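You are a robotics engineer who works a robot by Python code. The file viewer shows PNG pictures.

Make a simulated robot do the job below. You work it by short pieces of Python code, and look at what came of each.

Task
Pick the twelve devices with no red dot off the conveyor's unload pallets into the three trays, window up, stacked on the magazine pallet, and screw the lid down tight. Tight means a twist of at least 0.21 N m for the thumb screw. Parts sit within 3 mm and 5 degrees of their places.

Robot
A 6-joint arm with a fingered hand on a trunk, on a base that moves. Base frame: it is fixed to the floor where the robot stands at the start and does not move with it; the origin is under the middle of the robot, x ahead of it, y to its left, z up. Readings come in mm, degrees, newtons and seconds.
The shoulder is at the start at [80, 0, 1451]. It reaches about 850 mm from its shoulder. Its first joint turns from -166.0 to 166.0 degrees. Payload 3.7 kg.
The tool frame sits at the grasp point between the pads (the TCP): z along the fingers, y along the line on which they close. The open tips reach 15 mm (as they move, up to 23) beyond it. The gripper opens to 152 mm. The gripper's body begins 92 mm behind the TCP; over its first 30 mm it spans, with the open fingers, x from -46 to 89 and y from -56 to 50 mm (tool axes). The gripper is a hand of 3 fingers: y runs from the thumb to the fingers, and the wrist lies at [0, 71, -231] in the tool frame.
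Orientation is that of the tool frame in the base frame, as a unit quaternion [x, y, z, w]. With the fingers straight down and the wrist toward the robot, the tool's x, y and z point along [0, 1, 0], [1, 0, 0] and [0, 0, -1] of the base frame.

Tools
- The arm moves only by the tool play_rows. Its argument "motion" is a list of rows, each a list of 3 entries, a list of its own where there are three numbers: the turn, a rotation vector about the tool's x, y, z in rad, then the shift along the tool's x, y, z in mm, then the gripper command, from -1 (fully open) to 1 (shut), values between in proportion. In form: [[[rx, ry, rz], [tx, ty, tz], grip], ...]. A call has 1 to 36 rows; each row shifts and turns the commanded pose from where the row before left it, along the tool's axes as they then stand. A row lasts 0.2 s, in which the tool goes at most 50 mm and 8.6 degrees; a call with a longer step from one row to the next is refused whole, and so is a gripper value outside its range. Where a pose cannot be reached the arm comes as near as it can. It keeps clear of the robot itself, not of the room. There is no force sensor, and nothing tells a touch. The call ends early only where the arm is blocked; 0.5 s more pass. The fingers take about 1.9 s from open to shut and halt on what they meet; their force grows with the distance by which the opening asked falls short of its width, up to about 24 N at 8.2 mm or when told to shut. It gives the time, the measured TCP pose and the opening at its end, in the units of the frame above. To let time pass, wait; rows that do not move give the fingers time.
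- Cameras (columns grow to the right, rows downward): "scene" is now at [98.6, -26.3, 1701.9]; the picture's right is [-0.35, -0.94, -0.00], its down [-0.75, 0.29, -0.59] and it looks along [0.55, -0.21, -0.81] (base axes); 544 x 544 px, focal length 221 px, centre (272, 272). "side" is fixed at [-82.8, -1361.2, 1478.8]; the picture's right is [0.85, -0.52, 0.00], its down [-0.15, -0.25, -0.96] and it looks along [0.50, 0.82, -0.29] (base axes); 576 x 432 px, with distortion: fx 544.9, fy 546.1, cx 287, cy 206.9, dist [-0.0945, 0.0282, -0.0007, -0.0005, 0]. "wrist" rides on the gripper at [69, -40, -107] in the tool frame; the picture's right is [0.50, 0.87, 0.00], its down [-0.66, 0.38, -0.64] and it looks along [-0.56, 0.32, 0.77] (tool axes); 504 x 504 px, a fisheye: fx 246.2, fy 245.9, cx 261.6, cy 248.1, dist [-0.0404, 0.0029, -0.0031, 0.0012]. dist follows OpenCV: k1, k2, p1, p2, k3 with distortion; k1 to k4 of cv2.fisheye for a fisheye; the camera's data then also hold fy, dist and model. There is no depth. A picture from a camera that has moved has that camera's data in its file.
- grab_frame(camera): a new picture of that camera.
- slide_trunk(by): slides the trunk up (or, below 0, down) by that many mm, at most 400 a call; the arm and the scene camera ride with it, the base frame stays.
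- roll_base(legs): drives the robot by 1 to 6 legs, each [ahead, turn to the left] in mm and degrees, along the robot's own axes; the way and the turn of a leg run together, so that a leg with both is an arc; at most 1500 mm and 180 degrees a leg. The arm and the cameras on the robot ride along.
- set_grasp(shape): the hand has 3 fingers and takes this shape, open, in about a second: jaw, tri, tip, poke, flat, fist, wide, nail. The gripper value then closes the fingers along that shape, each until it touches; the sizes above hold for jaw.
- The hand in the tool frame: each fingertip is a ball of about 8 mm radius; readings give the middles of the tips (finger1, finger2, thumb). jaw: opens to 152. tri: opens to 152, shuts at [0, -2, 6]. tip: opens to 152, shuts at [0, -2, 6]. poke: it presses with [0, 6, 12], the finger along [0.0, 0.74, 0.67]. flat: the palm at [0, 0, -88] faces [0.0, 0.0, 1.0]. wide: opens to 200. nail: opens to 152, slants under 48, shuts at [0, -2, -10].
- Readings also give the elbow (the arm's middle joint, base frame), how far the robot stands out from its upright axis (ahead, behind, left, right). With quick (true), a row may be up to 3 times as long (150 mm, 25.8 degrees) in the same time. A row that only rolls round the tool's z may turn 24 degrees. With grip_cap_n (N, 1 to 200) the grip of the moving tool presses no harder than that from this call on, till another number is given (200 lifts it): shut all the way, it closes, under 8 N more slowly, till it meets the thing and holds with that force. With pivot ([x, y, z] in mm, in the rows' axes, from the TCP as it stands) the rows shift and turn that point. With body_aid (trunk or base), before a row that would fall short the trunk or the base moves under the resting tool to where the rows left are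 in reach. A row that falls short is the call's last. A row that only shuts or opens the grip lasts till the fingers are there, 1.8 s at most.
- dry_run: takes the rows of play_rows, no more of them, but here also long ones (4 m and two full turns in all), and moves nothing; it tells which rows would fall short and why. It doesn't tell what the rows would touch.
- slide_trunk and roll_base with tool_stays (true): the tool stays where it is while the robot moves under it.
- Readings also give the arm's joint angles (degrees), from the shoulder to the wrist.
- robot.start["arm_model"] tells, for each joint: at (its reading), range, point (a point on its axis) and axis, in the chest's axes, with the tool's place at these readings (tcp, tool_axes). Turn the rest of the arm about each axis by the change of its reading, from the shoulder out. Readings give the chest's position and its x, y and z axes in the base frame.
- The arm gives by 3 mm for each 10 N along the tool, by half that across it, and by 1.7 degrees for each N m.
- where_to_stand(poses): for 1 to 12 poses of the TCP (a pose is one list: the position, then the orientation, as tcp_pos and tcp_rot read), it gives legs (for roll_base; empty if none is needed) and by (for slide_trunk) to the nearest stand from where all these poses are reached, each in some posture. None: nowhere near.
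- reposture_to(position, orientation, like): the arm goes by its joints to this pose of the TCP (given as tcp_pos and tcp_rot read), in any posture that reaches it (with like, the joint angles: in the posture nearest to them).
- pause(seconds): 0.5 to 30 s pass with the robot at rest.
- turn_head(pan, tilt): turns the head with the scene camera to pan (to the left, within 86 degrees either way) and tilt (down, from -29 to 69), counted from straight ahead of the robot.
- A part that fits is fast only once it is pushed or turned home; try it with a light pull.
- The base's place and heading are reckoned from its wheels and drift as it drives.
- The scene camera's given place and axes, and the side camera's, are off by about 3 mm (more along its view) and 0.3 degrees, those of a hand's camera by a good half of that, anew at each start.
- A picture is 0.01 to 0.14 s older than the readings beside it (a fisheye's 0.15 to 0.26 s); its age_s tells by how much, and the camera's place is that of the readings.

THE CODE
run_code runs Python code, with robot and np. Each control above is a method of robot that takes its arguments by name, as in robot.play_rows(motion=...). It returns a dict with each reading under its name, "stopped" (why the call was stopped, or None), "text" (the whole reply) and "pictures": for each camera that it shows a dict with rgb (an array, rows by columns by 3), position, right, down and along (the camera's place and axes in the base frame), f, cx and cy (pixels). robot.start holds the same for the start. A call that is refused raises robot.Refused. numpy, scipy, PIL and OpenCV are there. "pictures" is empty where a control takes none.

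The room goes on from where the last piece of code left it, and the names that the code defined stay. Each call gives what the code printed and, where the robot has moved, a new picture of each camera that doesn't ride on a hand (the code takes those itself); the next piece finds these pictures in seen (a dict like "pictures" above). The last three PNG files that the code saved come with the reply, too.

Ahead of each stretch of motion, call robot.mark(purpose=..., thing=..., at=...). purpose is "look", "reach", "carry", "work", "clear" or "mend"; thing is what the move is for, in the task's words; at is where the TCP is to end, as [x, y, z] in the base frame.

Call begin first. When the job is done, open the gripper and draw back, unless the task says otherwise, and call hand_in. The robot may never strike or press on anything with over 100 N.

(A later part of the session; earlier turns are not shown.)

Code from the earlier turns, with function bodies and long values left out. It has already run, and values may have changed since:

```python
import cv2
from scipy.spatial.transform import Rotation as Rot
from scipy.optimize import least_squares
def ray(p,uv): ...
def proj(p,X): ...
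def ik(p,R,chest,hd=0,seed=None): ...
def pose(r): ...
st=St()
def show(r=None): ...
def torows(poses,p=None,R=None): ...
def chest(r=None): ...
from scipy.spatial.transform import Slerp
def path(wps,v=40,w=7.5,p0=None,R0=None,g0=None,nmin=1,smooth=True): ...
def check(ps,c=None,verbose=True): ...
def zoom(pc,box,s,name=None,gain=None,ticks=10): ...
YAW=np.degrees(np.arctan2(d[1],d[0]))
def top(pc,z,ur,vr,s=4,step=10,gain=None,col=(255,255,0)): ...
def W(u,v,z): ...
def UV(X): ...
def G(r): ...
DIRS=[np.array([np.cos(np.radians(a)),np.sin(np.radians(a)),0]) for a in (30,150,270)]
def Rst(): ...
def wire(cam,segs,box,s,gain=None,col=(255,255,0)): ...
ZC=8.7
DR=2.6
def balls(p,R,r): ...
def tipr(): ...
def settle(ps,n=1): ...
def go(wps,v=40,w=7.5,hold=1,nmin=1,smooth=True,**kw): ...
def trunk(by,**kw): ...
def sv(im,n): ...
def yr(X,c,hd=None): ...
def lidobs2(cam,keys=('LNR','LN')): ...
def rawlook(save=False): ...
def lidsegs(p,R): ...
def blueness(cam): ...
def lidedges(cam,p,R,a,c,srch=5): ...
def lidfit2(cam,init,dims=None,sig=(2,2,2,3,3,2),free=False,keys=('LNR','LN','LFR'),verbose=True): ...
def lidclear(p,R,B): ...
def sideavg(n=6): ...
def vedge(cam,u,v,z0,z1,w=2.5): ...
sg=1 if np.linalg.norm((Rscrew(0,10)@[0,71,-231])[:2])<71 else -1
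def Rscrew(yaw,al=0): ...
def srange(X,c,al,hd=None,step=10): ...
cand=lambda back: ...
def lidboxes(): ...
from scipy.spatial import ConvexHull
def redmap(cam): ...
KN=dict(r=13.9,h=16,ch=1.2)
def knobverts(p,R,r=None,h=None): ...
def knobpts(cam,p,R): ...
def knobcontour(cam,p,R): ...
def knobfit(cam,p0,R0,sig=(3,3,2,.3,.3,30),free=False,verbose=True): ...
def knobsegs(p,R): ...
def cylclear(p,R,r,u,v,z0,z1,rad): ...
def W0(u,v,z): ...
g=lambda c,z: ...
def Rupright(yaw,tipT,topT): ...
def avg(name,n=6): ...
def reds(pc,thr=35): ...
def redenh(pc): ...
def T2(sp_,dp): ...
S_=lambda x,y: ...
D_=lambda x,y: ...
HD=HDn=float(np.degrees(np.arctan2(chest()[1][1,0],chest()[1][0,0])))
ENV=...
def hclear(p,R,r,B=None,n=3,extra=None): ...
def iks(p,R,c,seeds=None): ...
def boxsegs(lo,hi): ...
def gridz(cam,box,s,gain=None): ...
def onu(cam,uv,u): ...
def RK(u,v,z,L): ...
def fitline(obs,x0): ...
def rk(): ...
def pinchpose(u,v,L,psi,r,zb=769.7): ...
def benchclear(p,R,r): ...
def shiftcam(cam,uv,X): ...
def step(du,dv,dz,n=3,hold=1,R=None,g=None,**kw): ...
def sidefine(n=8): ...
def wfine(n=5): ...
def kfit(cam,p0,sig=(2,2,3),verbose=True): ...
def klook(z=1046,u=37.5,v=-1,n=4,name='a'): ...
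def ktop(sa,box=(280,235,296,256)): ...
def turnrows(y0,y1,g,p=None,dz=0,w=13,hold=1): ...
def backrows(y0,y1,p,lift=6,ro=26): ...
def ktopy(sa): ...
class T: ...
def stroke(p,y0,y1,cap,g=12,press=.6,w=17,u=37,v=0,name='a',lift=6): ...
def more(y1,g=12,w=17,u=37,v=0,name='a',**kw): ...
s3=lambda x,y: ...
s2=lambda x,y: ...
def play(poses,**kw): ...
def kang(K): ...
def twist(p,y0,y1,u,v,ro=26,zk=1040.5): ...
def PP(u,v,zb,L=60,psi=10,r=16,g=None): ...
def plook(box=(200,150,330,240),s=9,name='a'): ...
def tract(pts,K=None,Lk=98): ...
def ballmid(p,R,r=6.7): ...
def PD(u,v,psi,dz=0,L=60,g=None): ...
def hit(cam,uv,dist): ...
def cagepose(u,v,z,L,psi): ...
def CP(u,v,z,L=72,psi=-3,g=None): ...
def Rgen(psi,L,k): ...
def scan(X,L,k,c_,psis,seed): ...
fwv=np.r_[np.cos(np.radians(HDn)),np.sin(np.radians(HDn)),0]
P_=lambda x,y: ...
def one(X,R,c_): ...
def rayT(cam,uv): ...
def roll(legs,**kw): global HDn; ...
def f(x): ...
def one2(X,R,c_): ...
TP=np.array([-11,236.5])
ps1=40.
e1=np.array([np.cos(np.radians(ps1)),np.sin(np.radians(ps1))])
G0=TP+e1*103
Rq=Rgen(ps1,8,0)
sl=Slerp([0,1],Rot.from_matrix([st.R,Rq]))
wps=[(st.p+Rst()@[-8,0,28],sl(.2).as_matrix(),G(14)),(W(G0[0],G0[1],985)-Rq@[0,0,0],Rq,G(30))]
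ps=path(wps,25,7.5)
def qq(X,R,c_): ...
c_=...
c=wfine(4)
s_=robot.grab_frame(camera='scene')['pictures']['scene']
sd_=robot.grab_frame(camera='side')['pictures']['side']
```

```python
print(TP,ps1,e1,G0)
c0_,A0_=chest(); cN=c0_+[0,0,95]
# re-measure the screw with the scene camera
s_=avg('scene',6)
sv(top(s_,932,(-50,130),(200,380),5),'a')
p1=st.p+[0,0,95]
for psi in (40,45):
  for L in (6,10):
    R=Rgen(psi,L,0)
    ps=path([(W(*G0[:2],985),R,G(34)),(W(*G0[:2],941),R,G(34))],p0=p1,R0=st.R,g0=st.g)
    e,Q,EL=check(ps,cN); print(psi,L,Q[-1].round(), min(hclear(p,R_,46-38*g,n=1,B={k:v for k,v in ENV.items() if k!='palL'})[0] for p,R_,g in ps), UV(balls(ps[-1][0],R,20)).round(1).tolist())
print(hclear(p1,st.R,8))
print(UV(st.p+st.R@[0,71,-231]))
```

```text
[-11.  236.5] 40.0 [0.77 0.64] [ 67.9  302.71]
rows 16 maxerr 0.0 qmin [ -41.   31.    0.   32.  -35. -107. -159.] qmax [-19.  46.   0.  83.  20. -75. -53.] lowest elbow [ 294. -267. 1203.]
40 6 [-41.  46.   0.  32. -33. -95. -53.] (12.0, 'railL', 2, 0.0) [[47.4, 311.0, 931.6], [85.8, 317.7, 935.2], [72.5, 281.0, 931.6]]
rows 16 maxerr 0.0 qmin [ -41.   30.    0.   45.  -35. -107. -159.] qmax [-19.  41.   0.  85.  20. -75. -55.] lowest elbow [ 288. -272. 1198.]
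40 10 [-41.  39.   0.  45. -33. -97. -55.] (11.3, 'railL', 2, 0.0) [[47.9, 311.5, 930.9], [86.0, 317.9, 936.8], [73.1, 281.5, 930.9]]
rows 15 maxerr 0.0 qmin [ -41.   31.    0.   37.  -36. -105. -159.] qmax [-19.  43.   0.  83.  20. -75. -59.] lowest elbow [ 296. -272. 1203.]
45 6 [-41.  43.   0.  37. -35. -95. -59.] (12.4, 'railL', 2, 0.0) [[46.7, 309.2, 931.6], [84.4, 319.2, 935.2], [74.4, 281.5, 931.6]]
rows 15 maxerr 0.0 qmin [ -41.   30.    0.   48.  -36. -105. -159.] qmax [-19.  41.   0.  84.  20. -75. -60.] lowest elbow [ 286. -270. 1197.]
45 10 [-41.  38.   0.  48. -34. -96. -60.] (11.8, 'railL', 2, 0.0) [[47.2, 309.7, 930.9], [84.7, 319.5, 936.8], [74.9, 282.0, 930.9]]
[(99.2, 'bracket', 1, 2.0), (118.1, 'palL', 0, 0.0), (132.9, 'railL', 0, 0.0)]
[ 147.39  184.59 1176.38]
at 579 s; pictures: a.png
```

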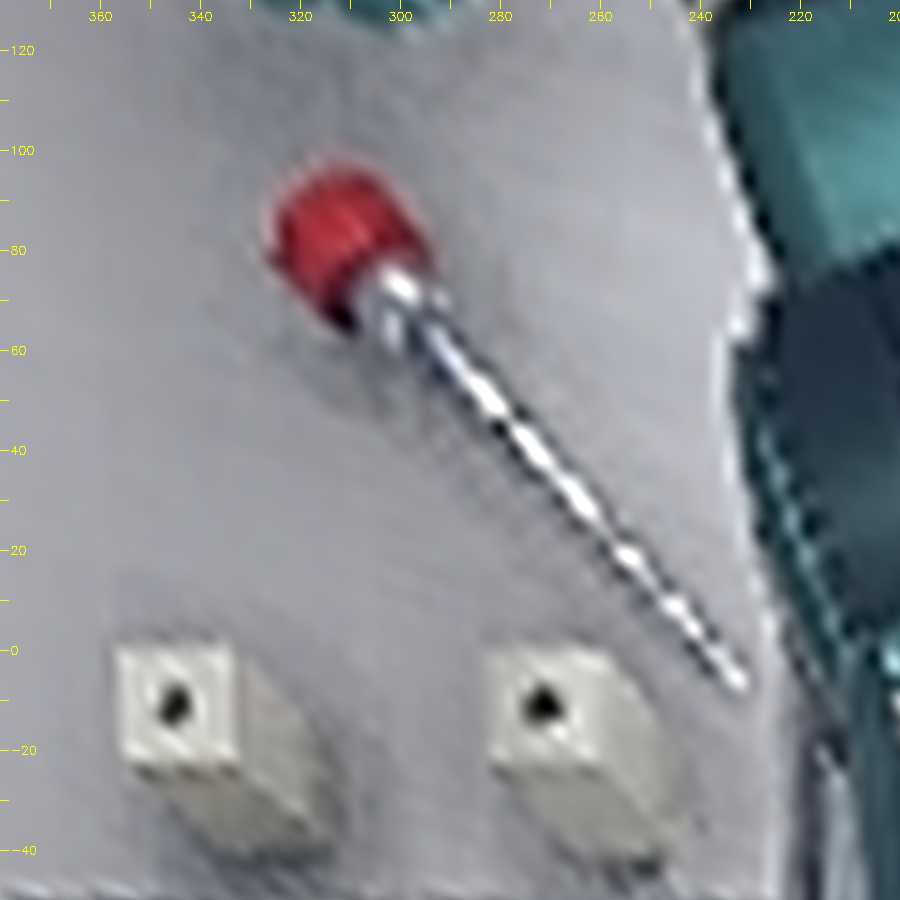

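```python
robot.mark(purpose='reach',thing='thumb screw lying on the left pallet',at=W(70,304,940).tolist())
trunk(95)
go([(W(69,303.5,985),Rgen(41,10,0),G(34))])
c=wfine(5); sv(zoom(c,(0,0,504,504),2),'a'); sv(top(c,932,(-50,130),(200,380),5),'b')
```

```text
trunk 95.0 [-836.0, 4.0]
t 580.4 tcp [ 608.1 -117.4 1054.6] yaw -167.7 z [-0.34  0.44 -0.83] err [ 3.86  0.54 -5.42] [-0.08  0.08  0.06] gap 0.0 stop None
  q [-18.5, 43.7, 0.0, 57.0, 22.3, -73.2, -163.7] chest [34.4, -364.5, 1475.0] tips [[5.3, 2.3, 7.2], [-6.9, 4.2, 5.9], [0.2, -3.9, 3.6]]
rows 15 maxerr 0.0 qmin [ -41.   31.    0.   58.  -35. -107. -159.] qmax [-19.  41.   0.  78.  20. -75. -62.] lowest elbow [ 294. -270. 1200.]
t 583.6 tcp [ 551.5 -108.7  980.8] yaw 96.1 z [ 0.14  0.1  -0.98] err [ 2.02  0.27 -4.2 ] [-0.15  0.02 -0.12] gap 51.6 stop None
  q [-41.1, 38.5, 0.0, 55.7, -34.9, -105.2, -61.0] chest [34.4, -364.2, 1475.0] tips [[29.8, 17.3, 5.9], [-29.2, 17.1, 6.7], [-0.5, -33.9, 5.8]]
w254
at 584 s; pictures: scene, side, a.png, b.png
```

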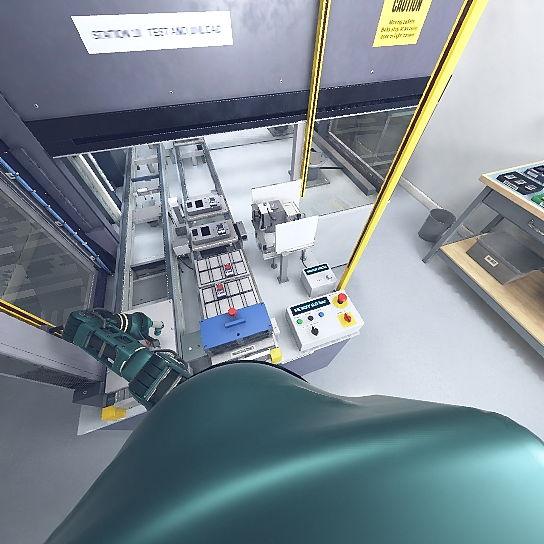

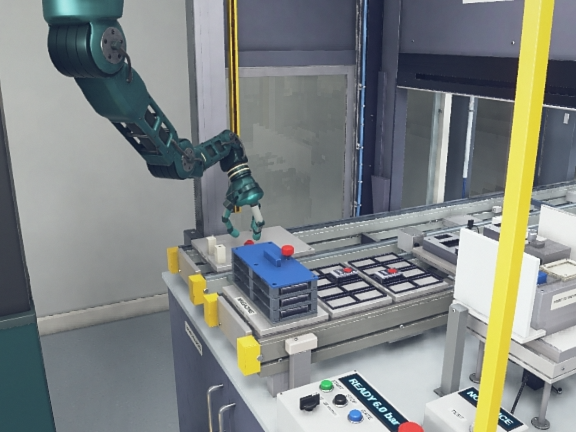

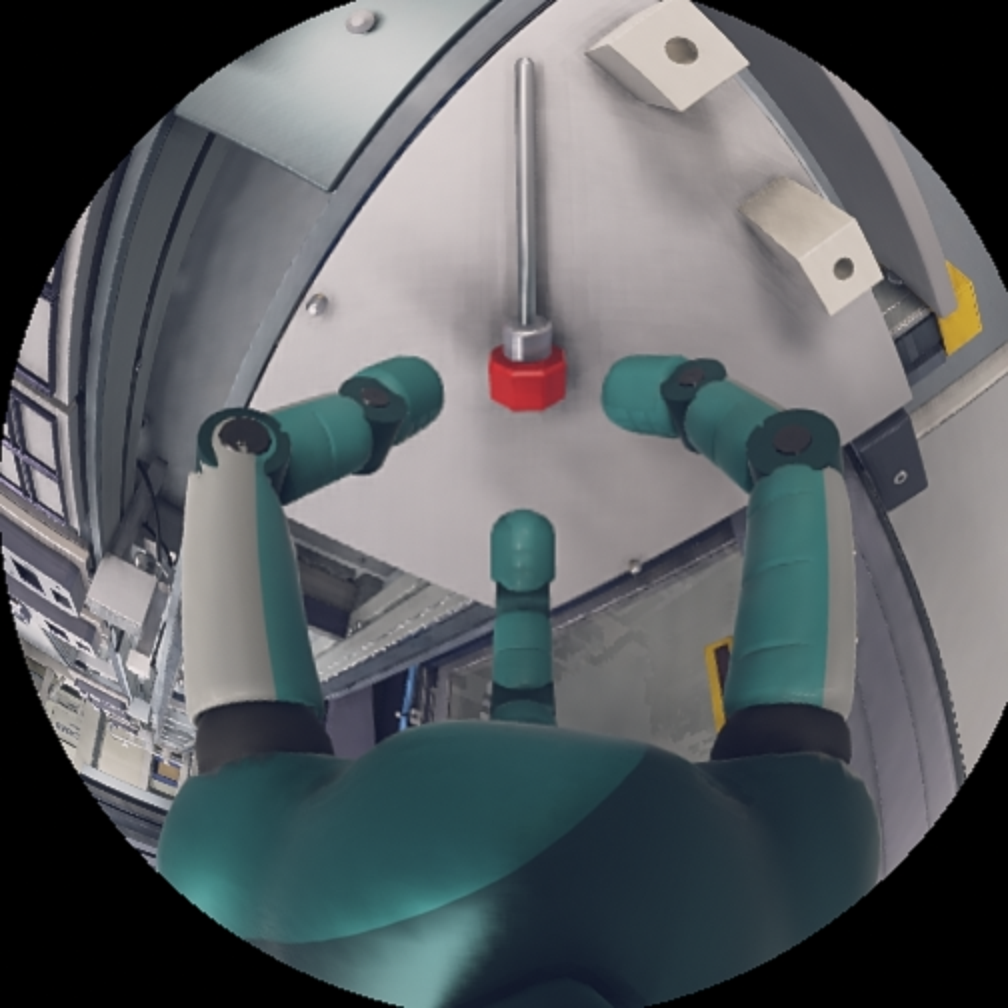

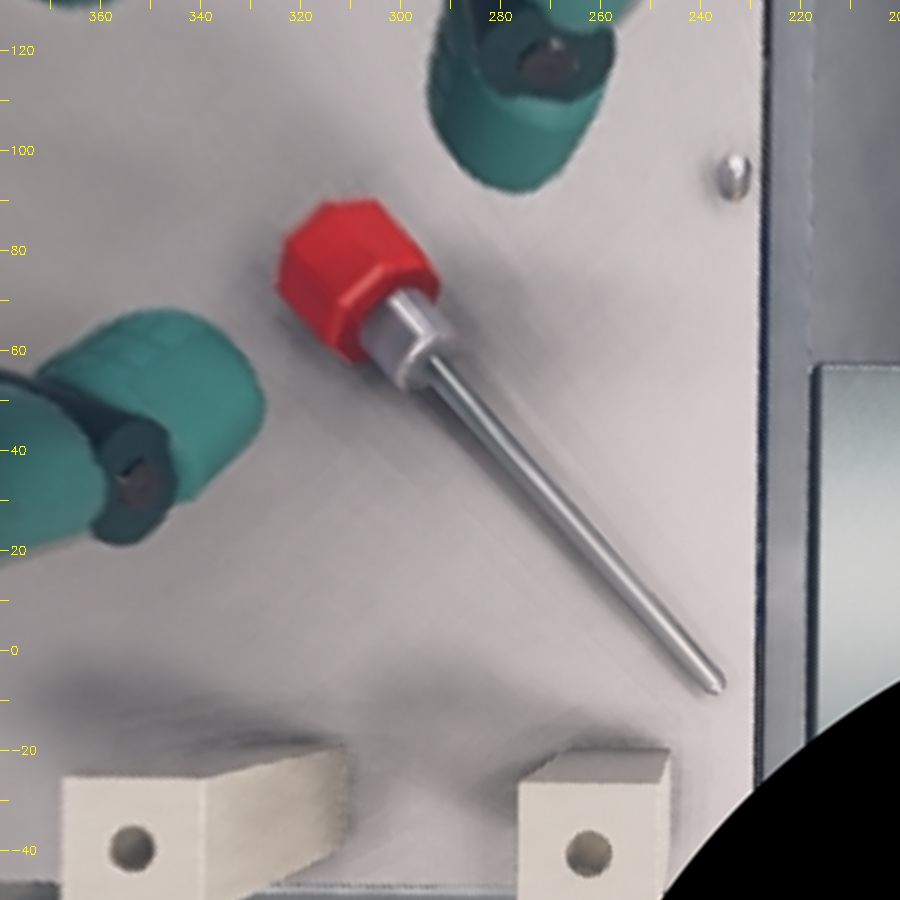

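```python
def screwfit(cam,tipuv,x0,lying=True):
    im=cv2.GaussianBlur(cam['rgb'].astype(np.float32),(0,0),.4); M=(im[...,0]-im[...,1])/(im[...,0]+im[...,1]+20)
    S=3; big=cv2.resize(M,None,fx=S,fy=S,interpolation=cv2.INTER_CUBIC)
    n,lab,stt,cen=cv2.connectedComponentsWithStats((big>.2).astype(np.uint8)); k=1+stt[1:,4].argmax(); m=(lab==k).astype(np.uint8)
    C=max(cv2.findContours(m,cv2.RETR_EXTERNAL,cv2.CHAIN_APPROX_NONE)[0],key=len)[:,0].astype(float); C=((C+.5)/S-.5)[::2]
    def mk(x):
        a=Rst()@np.array([np.cos(np.radians(x[3]))*np.cos(np.radians(x[4])),np.sin(np.radians(x[3]))*np.cos(np.radians(x[4])),np.sin(np.radians(x[4]))])
        b=np.cross([0,0,1],a); b/=np.linalg.norm(b); R=np.c_[b,np.cross(a,b),a]@Rot.from_euler('z',x[5],degrees=True).as_matrix(); return W(*x[:3]),R
    def f(x):
        p,R=mk(x); E_=ConvexHull(proj(cam,knobverts(p,R))).equations; d=(C@E_[:,:2].T+E_[:,2]).max(1); d=np.where(d<0,.5*np.tanh(d/.5),d)
        tip=p-116*R[:,2]
        return np.r_[d/.6,(proj(cam,tip)[0]-tipuv)*3,(x[4]-5.6)*5,(x[2]-935.3)/3]
    r=min([least_squares(f,np.r_[x0,a]) for a in (0,11,22,33)],key=lambda r:r.cost); print(r.x.round(2),r.cost); return mk(r.x)
sv(gridz(c,(230,15,300,55),12),'a')
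print(KN)
pS,RS=screwfit(c,np.array([262.3,29.5]),[80,312,935,41,5.6])
tipS=pS-116*RS[:,2]; print('top',UV(pS),'tip',UV(tipS))
def ring(p,R,z,r,n=16): a=np.linspace(0,2*np.pi,n+1); X=np.c_[r*np.cos(a),r*np.sin(a),np.full(n+1,z)]@R.T+p; return [(X[i],X[i+1]) for i in range(n)]
def screwsegs(p,R): return knobsegs(p,R)+ring(p,R,-28,8)+ring(p,R,-15,8)+ring(p,R,-28,2.75)+ring(p,R,-115,2.75)+[(p,p-116*R[:,2])]
sv(np.hstack([zoom(c,(225,140,305,220),8),wire(c,screwsegs(pS,RS),np.array([225,140,305,220]),8)]),'b')
```

```text
{'r': 14.0, 'h': 15.0, 'ch': 1.0}
[ 78.47 312.34 933.44  41.33   5.62  20.98] 21.925047712459076
top [ 78.47 312.34 933.44] tip [ -8.21 236.1  922.08]
at 584 s; pictures: a.png, b.png
```

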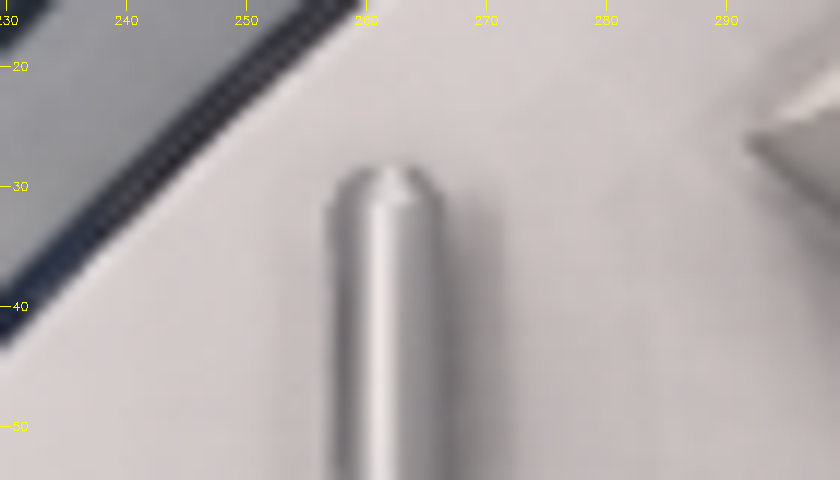

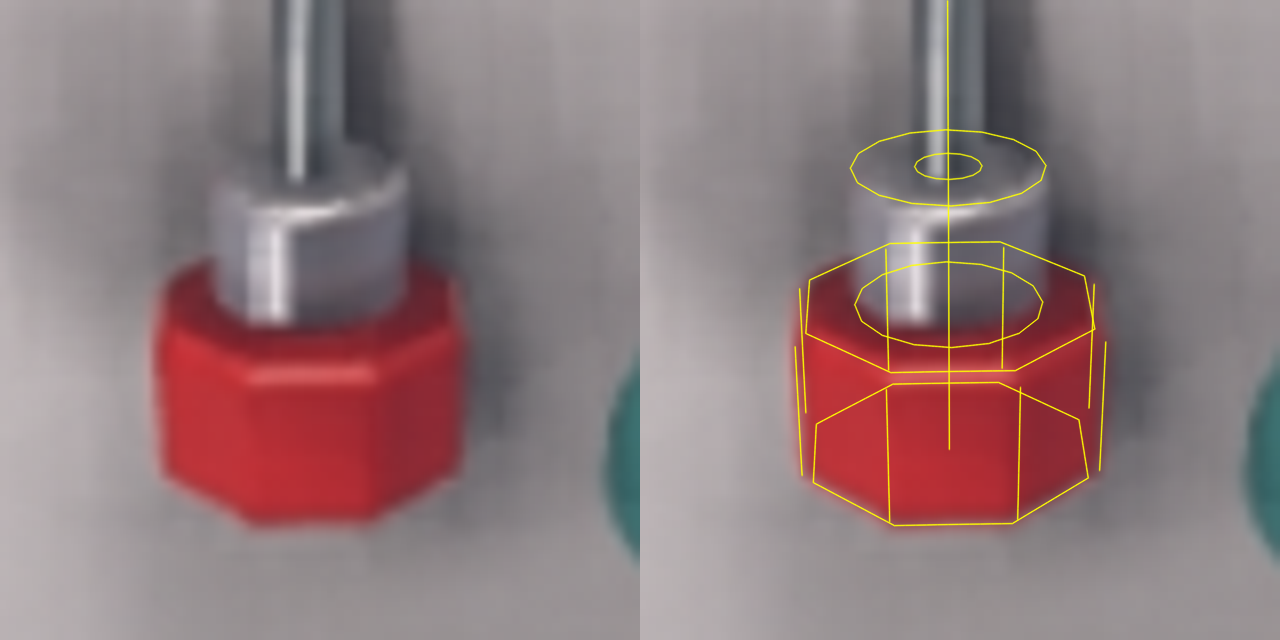

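```python
RG1=Rgen(41.3,10,0); pG=W(68,303.05,942)-[2,.3,-4.2]
go([(pG,RG1,G(28))],v=14,nmin=4)
c=wfine(5); pS,RS=screwfit(c,proj(c,tipS)[0],[78,312,934,41,5.6]); print('top',UV(pS))
pr,Rr=pose(st.r); print(UV(pr)); B_=balls(pr,Rr,19); print('balls in screw frame (lat, s, z)',[(round((b-pS)@np.cross([0,0,1],RS[:,2]),1),round(116+(b-pS)@RS[:,2],1),round(b[2],1)) for b in B_])
sv(zoom(c,(150,0,380,330),3),'a'); sa=sidefine(); sv(zoom(sa,(200,190,300,270),9),'b')
```

```text
rows 5 maxerr 0.0 qmin [ -41.   38.    0.   49.  -35. -105.  -61.] qmax [-41.  38.   0.  57. -34. -99. -57.] lowest elbow [ 300. -224. 1226.]
t 585.1 tcp [ 548.9 -111.1  940.5] yaw 96.4 z [ 0.14  0.1  -0.98] err [ 2.45 -1.47 -5.7 ] [-0.05  0.01 -0.18] gap 39.1 stop None
  q [-41.2, 38.8, 0.0, 46.6, -33.9, -97.9, -56.0] chest [34.1, -364.6, 1475.0] tips [[24.8, 13.7, 6.1], [-23.9, 13.9, 5.6], [0.1, -28.1, 6.0]]
w255
[ 79.65 310.46 932.96  40.22   5.67  22.98] 40.51415773252317
top [ 79.65 310.46 932.96]
[ 68.61 301.33 940.5 ]
balls in screw frame (lat, s, z) [(np.float64(18.6), np.float64(92.0), np.float64(930.5)), (np.float64(0.5), np.float64(124.6), np.float64(936.1)), (np.float64(-18.6), np.float64(92.6), np.float64(930.5))]
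at 585 s; pictures: scene, side, a.png, b.png
```

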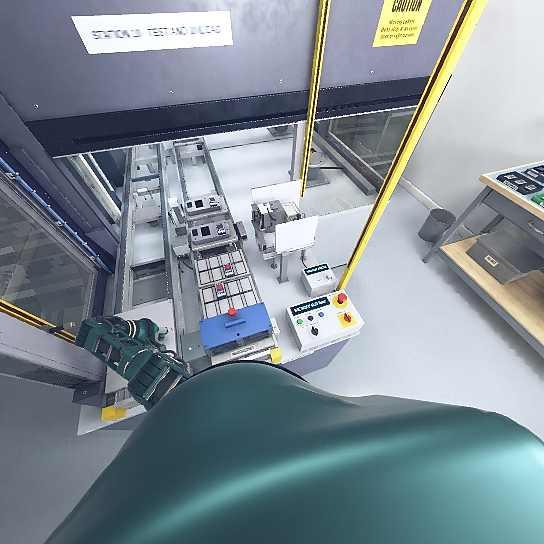

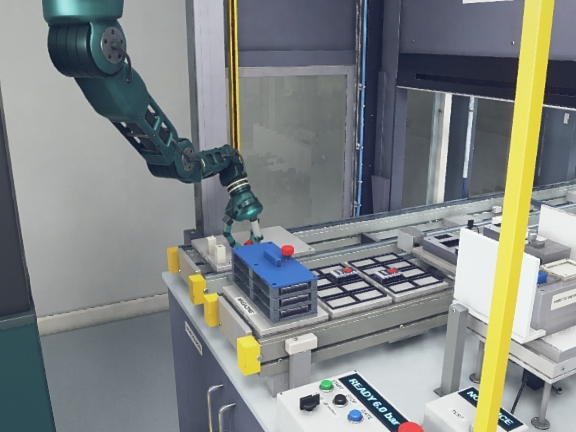

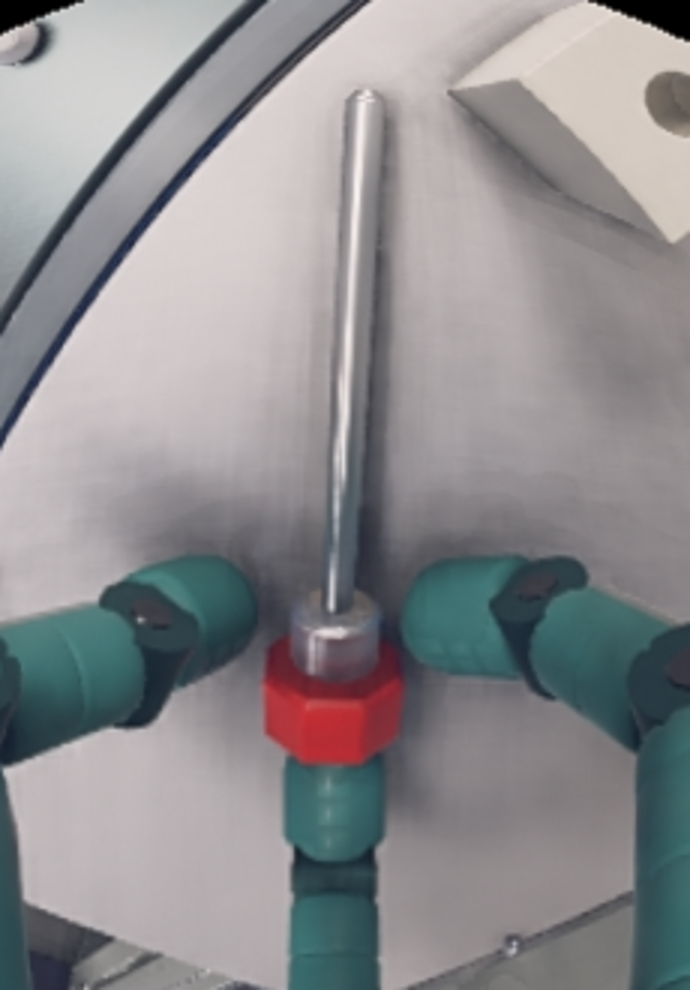

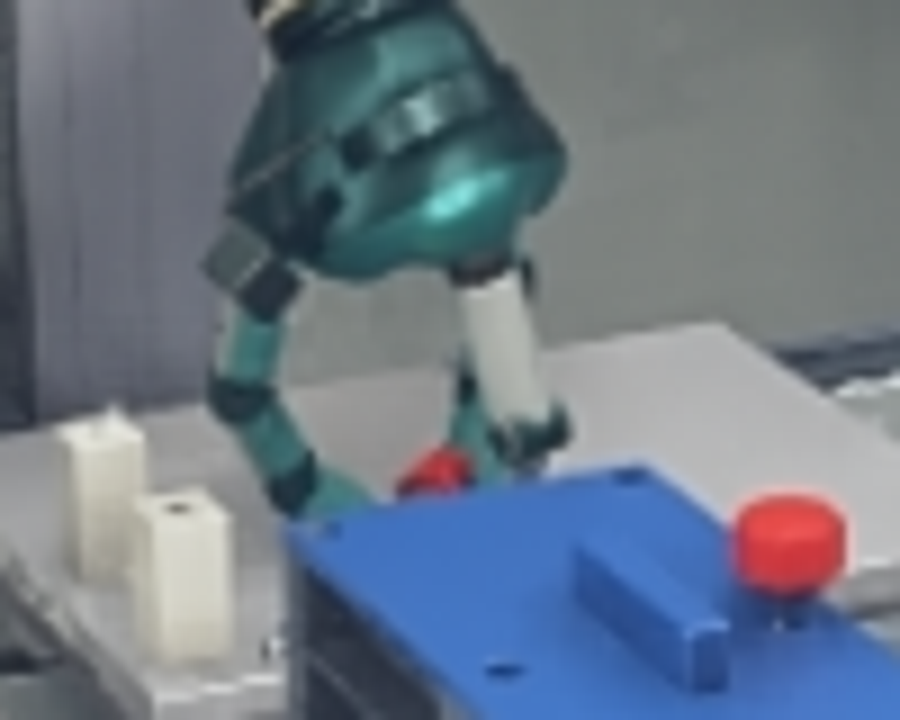

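```python
p=st.p+[0,0,-1.5]
r=play([(p,RG1,G(24)),(p,RG1,G(20)),(p,RG1,G(9)),(p,RG1,G(9))],grip_cap_n=200); show(); tipr()
c=wfine(5); sv(zoom(c,(150,0,380,330),3),'a'); sv(gridz(c,(240,15,300,55),12),'b')
```

```text
t 587.0 tcp [ 548.8 -110.6  939.2] yaw 96.4 z [ 0.14  0.1  -0.98] err [ 2.35 -0.97 -5.5 ] [-0.05  0.01 -0.18] gap 26.1 stop None
  q [-41.2, 39.1, 0.0, 45.7, -33.8, -97.4, -55.6] chest [34.3, -364.4, 1475.0] tips [[13.7, 5.8, 3.5], [-16.4, 9.8, 5.5], [0.4, -16.3, 4.0]]
   t 587.0 gap 26.1 r [14.88 19.1  16.3 ] z [3.5 5.5 4. ]
w256
at 587 s; pictures: scene, side, a.png, b.png
```

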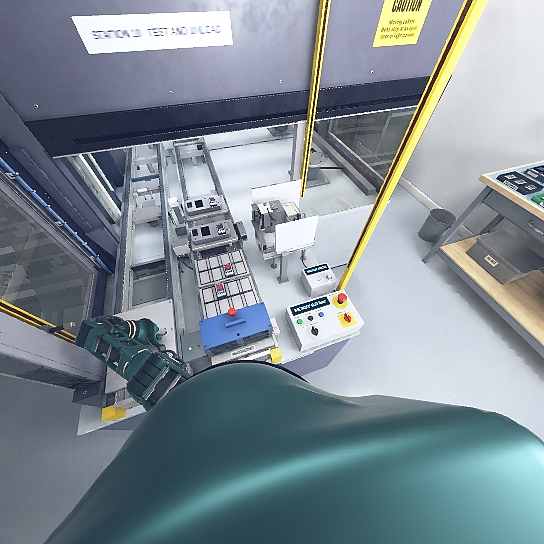

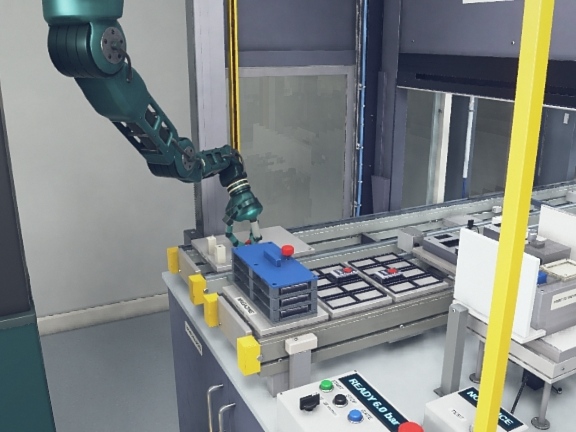

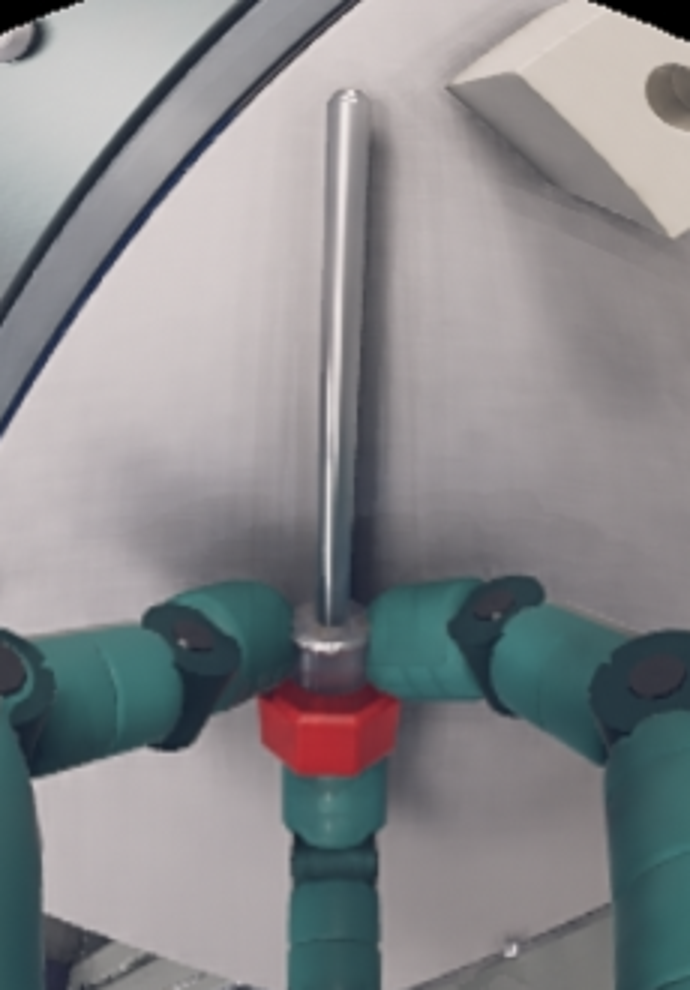

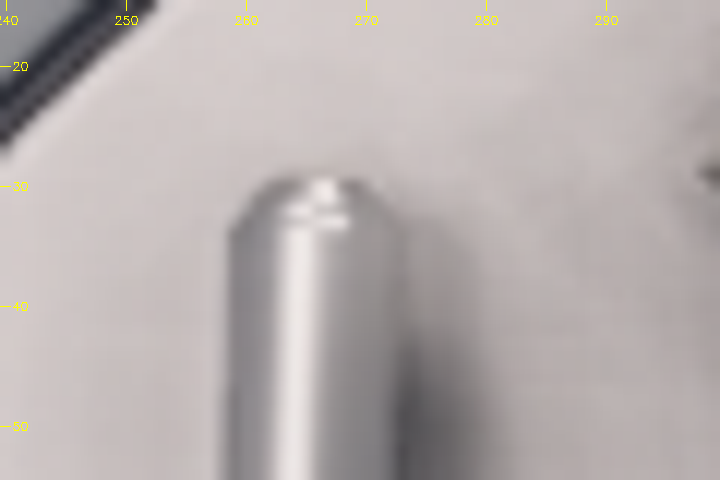

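```python
c_prev=c
robot.mark(purpose='carry',thing='thumb screw to the near hole of the lid',at=W(-38,0,1125).tolist())
go([(st.p+[0,0,30],RG1,None)],v=9,nmin=4); tipr()
c=wfine(5); sv(np.hstack([zoom(c_prev,(190,0,340,300),3),zoom(c,(190,0,340,300),3)]),'a'); sv(gridz(c,(240,5,300,55),12),'b'); sa=sidefine(); sv(zoom(sa,(190,180,300,270),9),'c')
```

```text
rows 6 maxerr 0.0 qmin [ -41.   37.    0.   50.  -35. -105.  -61.] qmax [ -41.   38.    0.   57.  -34. -100.  -57.] lowest elbow [ 298. -225. 1224.]
t 588.7 tcp [ 548.8 -110.2  970.1] yaw 96.5 z [ 0.14  0.1  -0.98] err [ 2.35 -0.57 -4.6 ] [-0.06  0.   -0.07] gap 26.0 stop None
  q [-41.3, 37.8, 0.0, 54.9, -34.6, -104.0, -60.1] chest [34.3, -364.4, 1475.0] tips [[13.7, 5.8, 3.5], [-16.4, 9.8, 5.5], [0.4, -16.3, 4.0]]
   t 588.7 gap 26.0 r [14.88 19.1  16.3 ] z [3.5 5.5 4. ]
w257
at 589 s; pictures: scene, side, a.png, b.png, c.png
```

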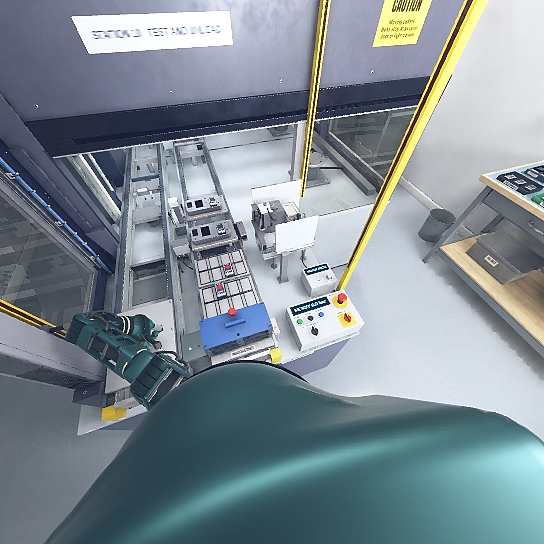

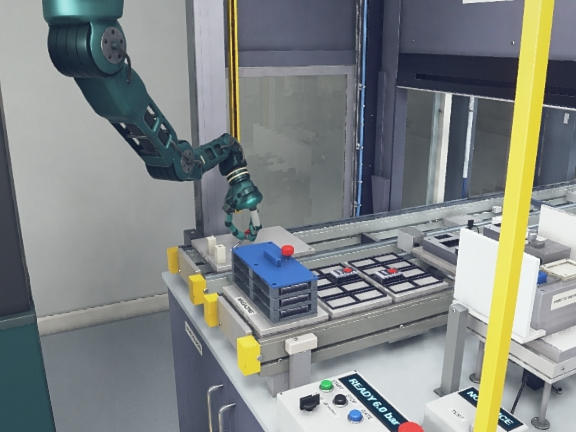

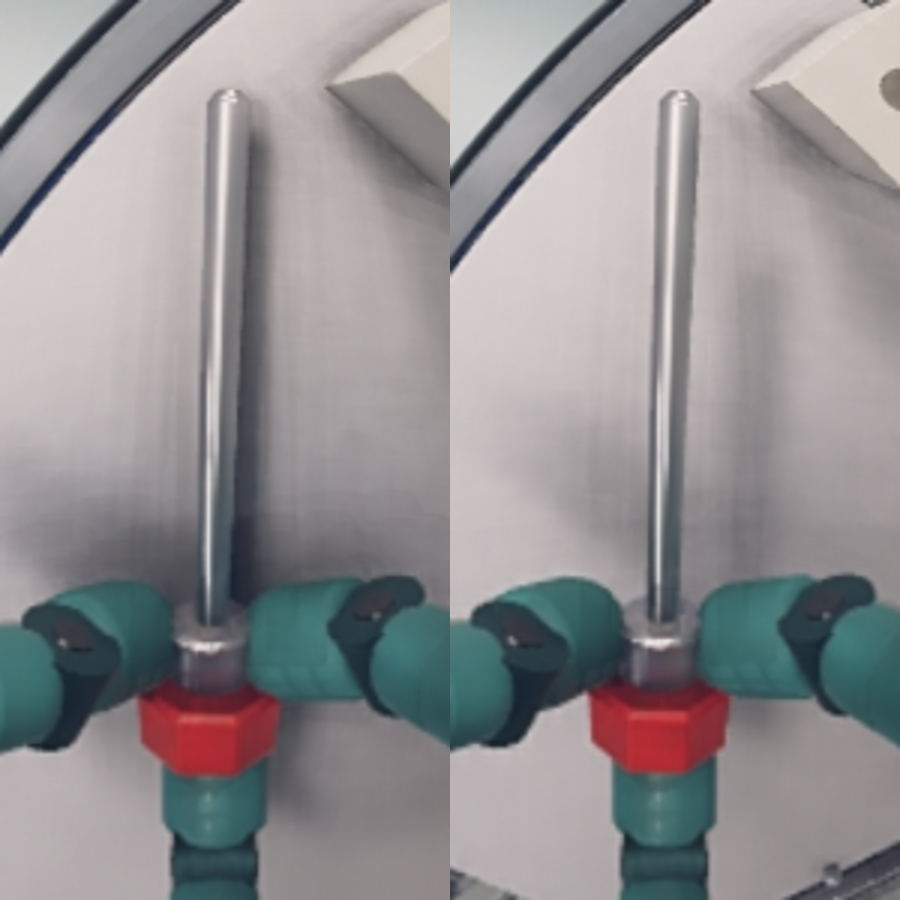

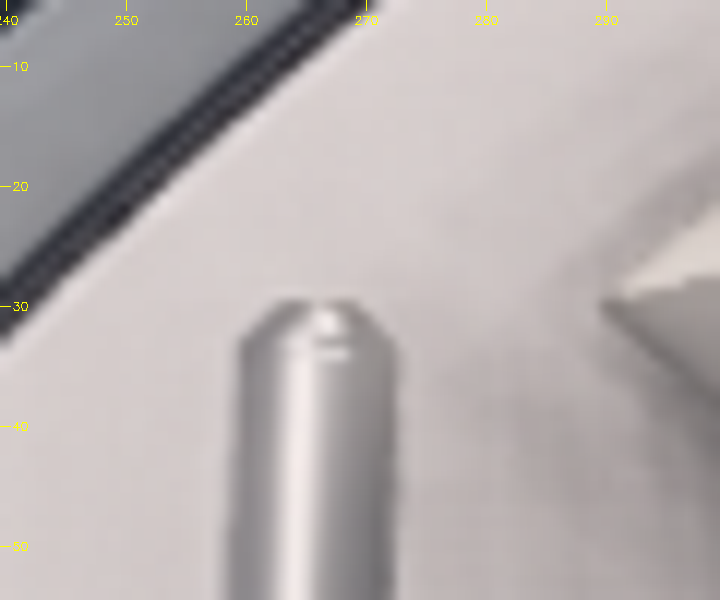

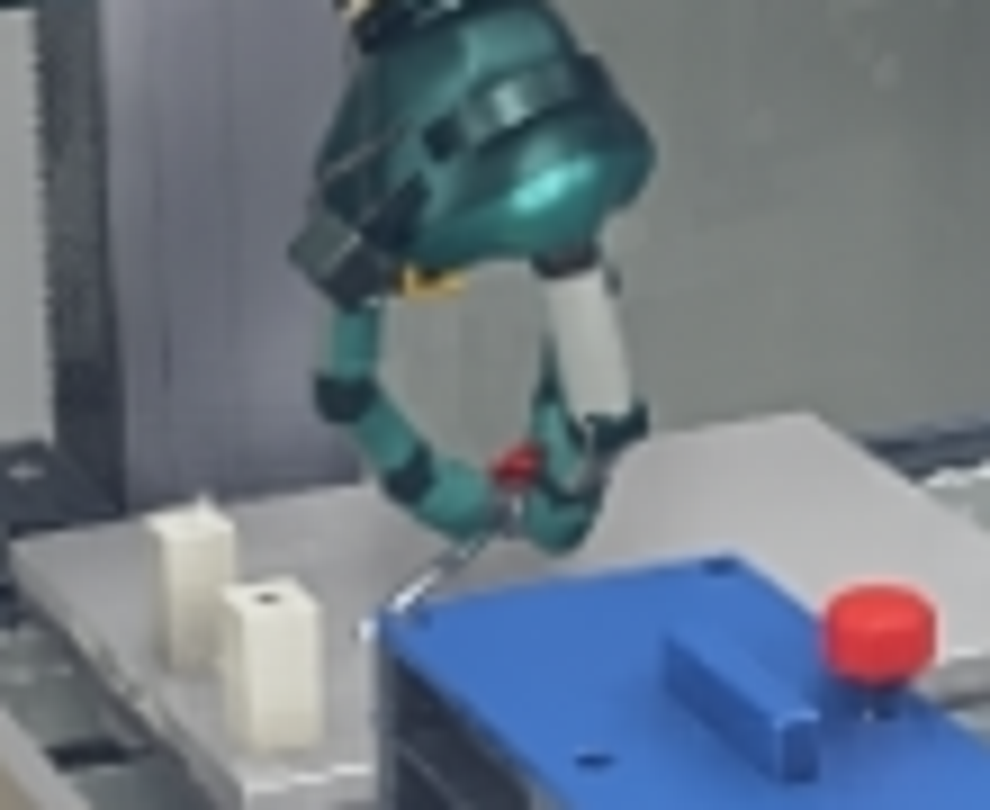

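```python
def heldfit(cam,tipuv,top0,ax0,extra=None,w=.3):
    pr,Rr=cam['tool']
    im=cv2.GaussianBlur(cam['rgb'].astype(np.float32),(0,0),.4); M=(im[...,0]-im[...,1])/(im[...,0]+im[...,1]+20)
    S=3; big=cv2.resize(M,None,fx=S,fy=S,interpolation=cv2.INTER_CUBIC); ci=((proj(cam,pr+Rr@(top0-7*ax0))[0]+.5)*S).astype(int)
    n,lab=cv2.connectedComponents((big>.2).astype(np.uint8)); m=(lab==lab[ci[1]+9,ci[0]]).astype(np.uint8)
    C=max(cv2.findContours(m,cv2.RETR_EXTERNAL,cv2.CHAIN_APPROX_NONE)[0],key=len)[:,0].astype(float); C=((C+.5)/S-.5)[::2]
    b0=np.cross([0,0,1],ax0); b0/=np.linalg.norm(b0); R0=np.c_[b0,np.cross(ax0,b0),ax0]
    mk=lambda x:(top0+x[:3],R0@Rot.from_rotvec(np.radians([x[3],x[4],0])).as_matrix()@Rot.from_euler('z',x[5],degrees=True).as_matrix())
    def f(x):
        p,R=mk(x); p=pr+Rr@p; R=Rr@R; E_=ConvexHull(proj(cam,knobverts(p,R))).equations; d=(C@E_[:,:2].T+E_[:,2]).max(1); d=np.where(d<0,.5*np.tanh(d/.5),d); tip=p-116*R[:,2]
        o=[d/.6,(proj(cam,tip)[0]-tipuv)*3,x[:3]*w,x[3:5]*w]
        if extra: o.append(extra(p,R))
        return np.concatenate(o)
    r=min([least_squares(f,np.r_[0,0,0,0,0,a]) for a in (0,11,22,33)],key=lambda r:r.cost); p,R=mk(r.x); print('top',p.round(2),'axis',R[:,2].round(4),'tip',(p-116*R[:,2]).round(2),'cost %.1f'%r.cost); return p,R
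pr,Rr=c_prev['tool']; top0=Rr.T@(pS-pr); ax0=Rr.T@RS[:,2]; print(top0,ax0,top0-116*ax0)
pH,RH=heldfit(c,np.array([265.8,30.2]),top0,ax0)
pr,Rr=c['tool']; sg_=screwsegs(pr+Rr@pH,Rr@RH)
sv(wire(c,sg_,np.array([200,10,330,280]),4),'a'); sv(wire(sa,[sg_[-1]],np.array([190,180,300,270]),9),'b')
print('chest',UV(chest()[0]),HDn,YAW)
axH=RH[:,2]; tipH=pH-116*axH
def Rlev(psi,ax=None):
    ax=axH if ax is None else ax; R=Rgen(psi,94,0); a=R@ax; w=np.cross(a,[0,0,1]); return Rot.from_rotvec(w/np.linalg.norm(w)*np.arcsin(np.linalg.norm(w))).as_matrix()@R
for psi in (-20,0,20,30):
    R=Rlev(psi); tipW=W(-38,0,1030); p=tipW-R@tipH
    ps=path([(W(55,285,1040),Rgen(38,35,0),None),(W(10,150,1125),Rgen((38+psi)/2,70,0),None),(p,R,None),(p-[0,0,100],R,None)])
    e,Q,EL=check(ps); print(psi,UV(p).round(),Q[-1].round(),np.abs(np.diff(Q,axis=0)).max(0).round(),UV(EL[-1]).round())
```

```text
[-11.52   5.68   8.59] [-0.87  0.49  0.07] [ 89.54 -50.58  -0.09]
top [-12.     5.64   8.9 ] axis [-0.87  0.47  0.16] tip [ 88.65 -49.05  -9.42] cost 29.0
chest [-421.25    2.98 1475.  ] -3.43408790785017 -5.13547163470022
rows 19 maxerr 0.0 qmin [ -53.  -24.    0.   64.  -80. -109.  -61.] qmax [ -42.   34.    0.  130.  -35. -103.   49.] lowest elbow [ 105. -379. 1132.]
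-20 [ -44.    3. 1132.] [ -52.  -18.    0.   91.  -74. -104.   49.] [ 2.  6.  0. 12.  5.  2.  9.] [-384.  -52. 1140.]
rows 17 maxerr 0.0 qmin [ -44.  -37.    0.   64.  -85. -107.  -61.] qmax [-38.  34.   0. 135. -35. -72.  49.] lowest elbow [ 117. -366. 1132.]
0 [ -45.    1. 1132.] [-40. -30.   0.  97. -85. -74.  49.] [ 3.  8.  0. 13.  8.  6. 13.] [-447.  -89. 1163.]
rows 17 maxerr 15.4 qmin [ -42.  -40.    0.   64.  -40. -107. -172.] qmax [ 39.  34.   0. 138. 105. -12. -30.] lowest elbow [ 111. -371. 1132.]
20 [ -45.   -2. 1132.] [  39.  -34.    0.  103.  103.  -24. -172.] [23.  9.  0. 12. 67. 25. 65.] [-469.  102. 1172.]
rows 18 maxerr 1.4 qmin [ -42.  -36.    0.   63.  -37. -107. -172.] qmax [ 50.  35.   0. 138.  97. -34. -46.] lowest elbow [ 123. -363. 1132.]
30 [ -44.   -3. 1132.] [  50.  -29.    0.   97.   97.  -43. -172.] [26.  9.  0. 11. 49. 19. 48.] [-430.  105. 1159.]
at 589 s; pictures: a.png, b.png
```

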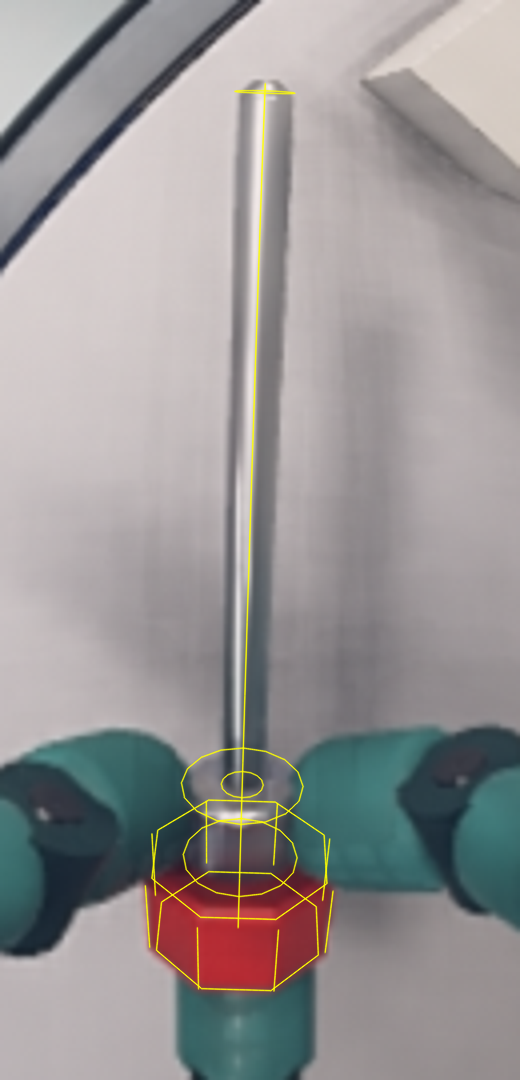

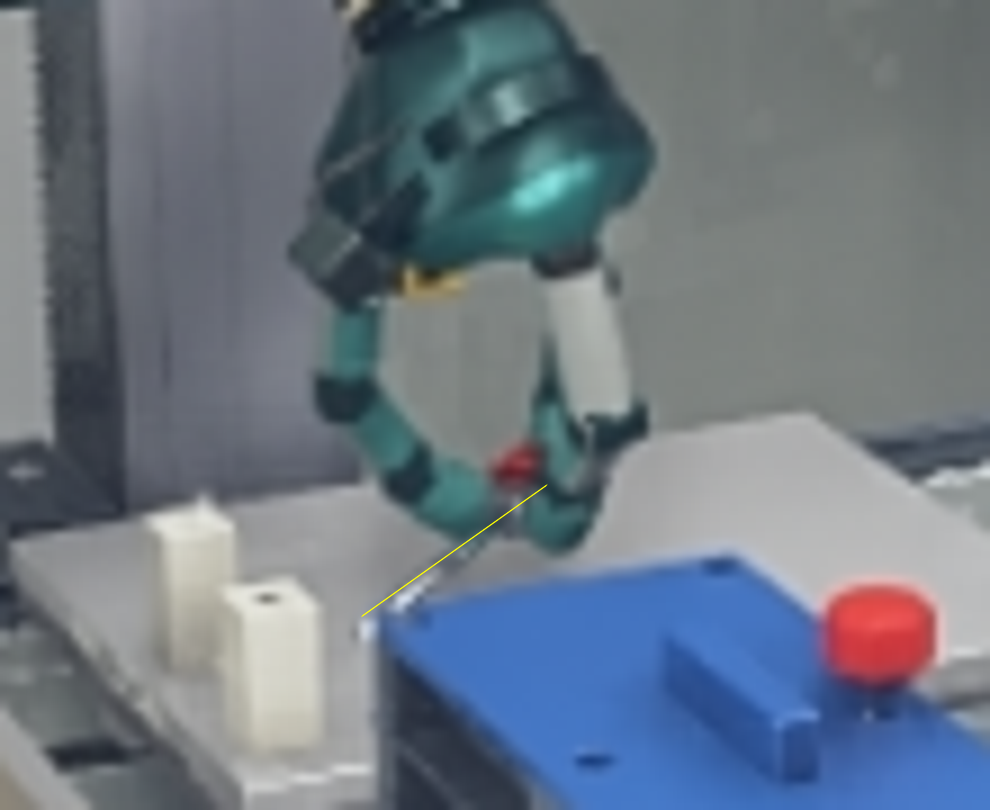

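```python
pr,Rr=c['tool']
# tip on the wrist ray at tool z about 0
d=Rr.T@ray(c,[265.8,30.2])[0]; o=Rr.T@(c['position']-pr); tipH=o+d*(-0.5-o[2])/d[2]; topH=np.array([-12.,5.8,7.5]); axH=(topH-tipH); print(tipH,np.linalg.norm(axH)); axH/=np.linalg.norm(axH)
EX=np.array([np.r_[tipH+axH*s,3] for s in np.linspace(0,88,12)])
PSI=-8
RL=Rlev(PSI); pHov=W(-38,0,1040)-RL@tipH-[1,0,-4]
wp=[(W(62,290,1035),Rgen(38,28,0),None),(W(25,190,1120),Rgen(24,62,0),None),(pHov+Rst()@[8,45,8],Rlev(PSI+8)@np.eye(3),None),(pHov,RL,None)]
ps=settle(path(wp,v=28,w=6),1); e,Q,EL=check(ps)
for (p,R,g),q,el in zip(ps,Q,EL): print(UV(p).round(),UV(p+R@tipH).round(),q.round(),UV(el).round(),hclear(p,R,17,n=1,extra=EX))
print(robot.dry_run(motion=torows(ps))['text'])
```

```text
[ 90.48 -49.96  -0.5 ] 116.93963386112364
rows 20 maxerr 0.0 qmin [ -54.  -31.    0.   63.  -76. -109.  -62.] qmax [-41.  35.   0. 135. -35. -93.  19.] lowest elbow [ 118. -366. 1132.]
[ 66. 302. 983.] [-12. 238. 962.] [ -41.   35.    0.   63.  -35. -106.  -62.] [-178.  159. 1215.] [(8.1, 'h1', 6, 0.0)]
[  65.  300. 1000.] [-12. 238. 970.] [ -41.   31.    0.   73.  -36. -108.  -62.] [-192.  146. 1200.] [(8.7, 'h1', 6, 0.0)]
[  64.  295. 1020.] [-12. 237. 980.] [ -41.   27.    0.   84.  -36. -109.  -62.] [-207.  131. 1185.] [(15.3, 'h1', 6, 0.0)]
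[  62.  289. 1038.] [-11. 235. 988.] [ -41.   23.    0.   93.  -37. -109.  -60.] [-222.  117. 1173.] [(22.8, 'h1', 6, 0.0)]
[  58.  279. 1054.] [-12. 231. 996.] [ -42.   19.    0.  101.  -38. -109.  -58.] [-238.  104. 1163.] [(31.3, 'h1', 6, 0.0)]
[  53.  265. 1070.] [ -14.  222. 1004.] [ -42.   15.    0.  109.  -40. -109.  -55.] [-255.   89. 1154.] [(42.0, 'h1', 6, 0.0)]
[  47.  248. 1086.] [ -16.  211. 1012.] [ -42.   10.    0.  116.  -41. -107.  -52.] [-273.   71. 1145.] [(54.5, 'h1', 6, 0.0)]
[  40.  228. 1099.] [ -18.  198. 1019.] [ -42.    5.    0.  122.  -43. -105.  -49.] [-294.   51. 1138.] [(68.1, 'h1', 6, 0.0)]
[  32.  209. 1111.] [ -20.  184. 1025.] [ -42.    0.    0.  128.  -44. -102.  -45.] [-316.   30. 1134.] [(64.8, 'stack', 6, 0.0)]
[  25.  189. 1120.] [ -21.  171. 1029.] [-42.  -5.   0. 131. -45. -98. -39.] [-338.    9. 1132.] [(53.1, 'stack', 6, 0.0)]
[  16.  170. 1128.] [ -22.  156. 1033.] [-44.  -9.   0. 133. -50. -96. -32.] [-356.  -10. 1133.] [(40.7, 'stack', 6, 0.0)]
[   6.  150. 1136.] [ -25.  139. 1038.] [-47. -14.   0. 135. -55. -94. -24.] [-373.  -30. 1135.] [(30.6, 'stack', 6, 0.0)]
[  -4.  129. 1142.] [ -28.  121. 1042.] [-49. -18.   0. 135. -60. -93. -16.] [-387.  -50. 1140.] [(27.6, 'stack', 6, 0.0)]
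[ -15.  107. 1148.] [ -30.  102. 1046.] [-51. -22.   0. 135. -65. -93.  -7.] [-398.  -70. 1145.] [(31.5, 'stack', 6, 0.0)]
[ -25.   84. 1152.] [ -32.   81. 1049.] [-53. -25.   0. 133. -70. -93.   2.] [-407.  -88. 1152.] [(34.8, 'stack', 6, 0.0)]
[ -34.   60. 1155.] [ -32.   58. 1051.] [-54. -28.   0. 131. -74. -93.  11.] [-416. -103. 1158.] [(37.0, 'stack', 6, 0.0)]
[ -40.   35. 1154.] [ -34.   34. 1051.] [-53. -30.   0. 130. -76. -95.  16.] [-423. -109. 1162.] [(31.4, 'handle', 6, 0.0)]
[ -44.   13. 1150.] [ -37.   11. 1047.] [-50. -31.   0. 129. -76. -96.  18.] [-431. -109. 1165.] [(32.3, 'handle', 6, 0.0)]
[ -45.    1. 1147.] [ -39.   -0. 1044.] [-49. -31.   0. 129. -76. -96.  19.] [-436. -108. 1165.] [(29.5, 'stack', 6, 0.0)]
[ -45.    1. 1147.] [ -39.   -0. 1044.] [-49. -31.   0. 129. -76. -96.  19.] [-436. -108. 1165.] [(29.5, 'stack', 6, 0.0)]
would fall short: row 19 (row 19: the arm would meet the robot's body; short by 11.0 mm and 2.0 degrees; the last pose is in reach with the trunk moved by -550.0 mm; with body_aid the robot looks for a place from which the rows are in reach)
fingertips at the last pose, as now bent (base frame): [[417.0, -388.0, 1136.0], [415.0, -400.0, 1162.0], [412.0, -415.0, 1136.0]]
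at 589 s; pictures: scene, side
```

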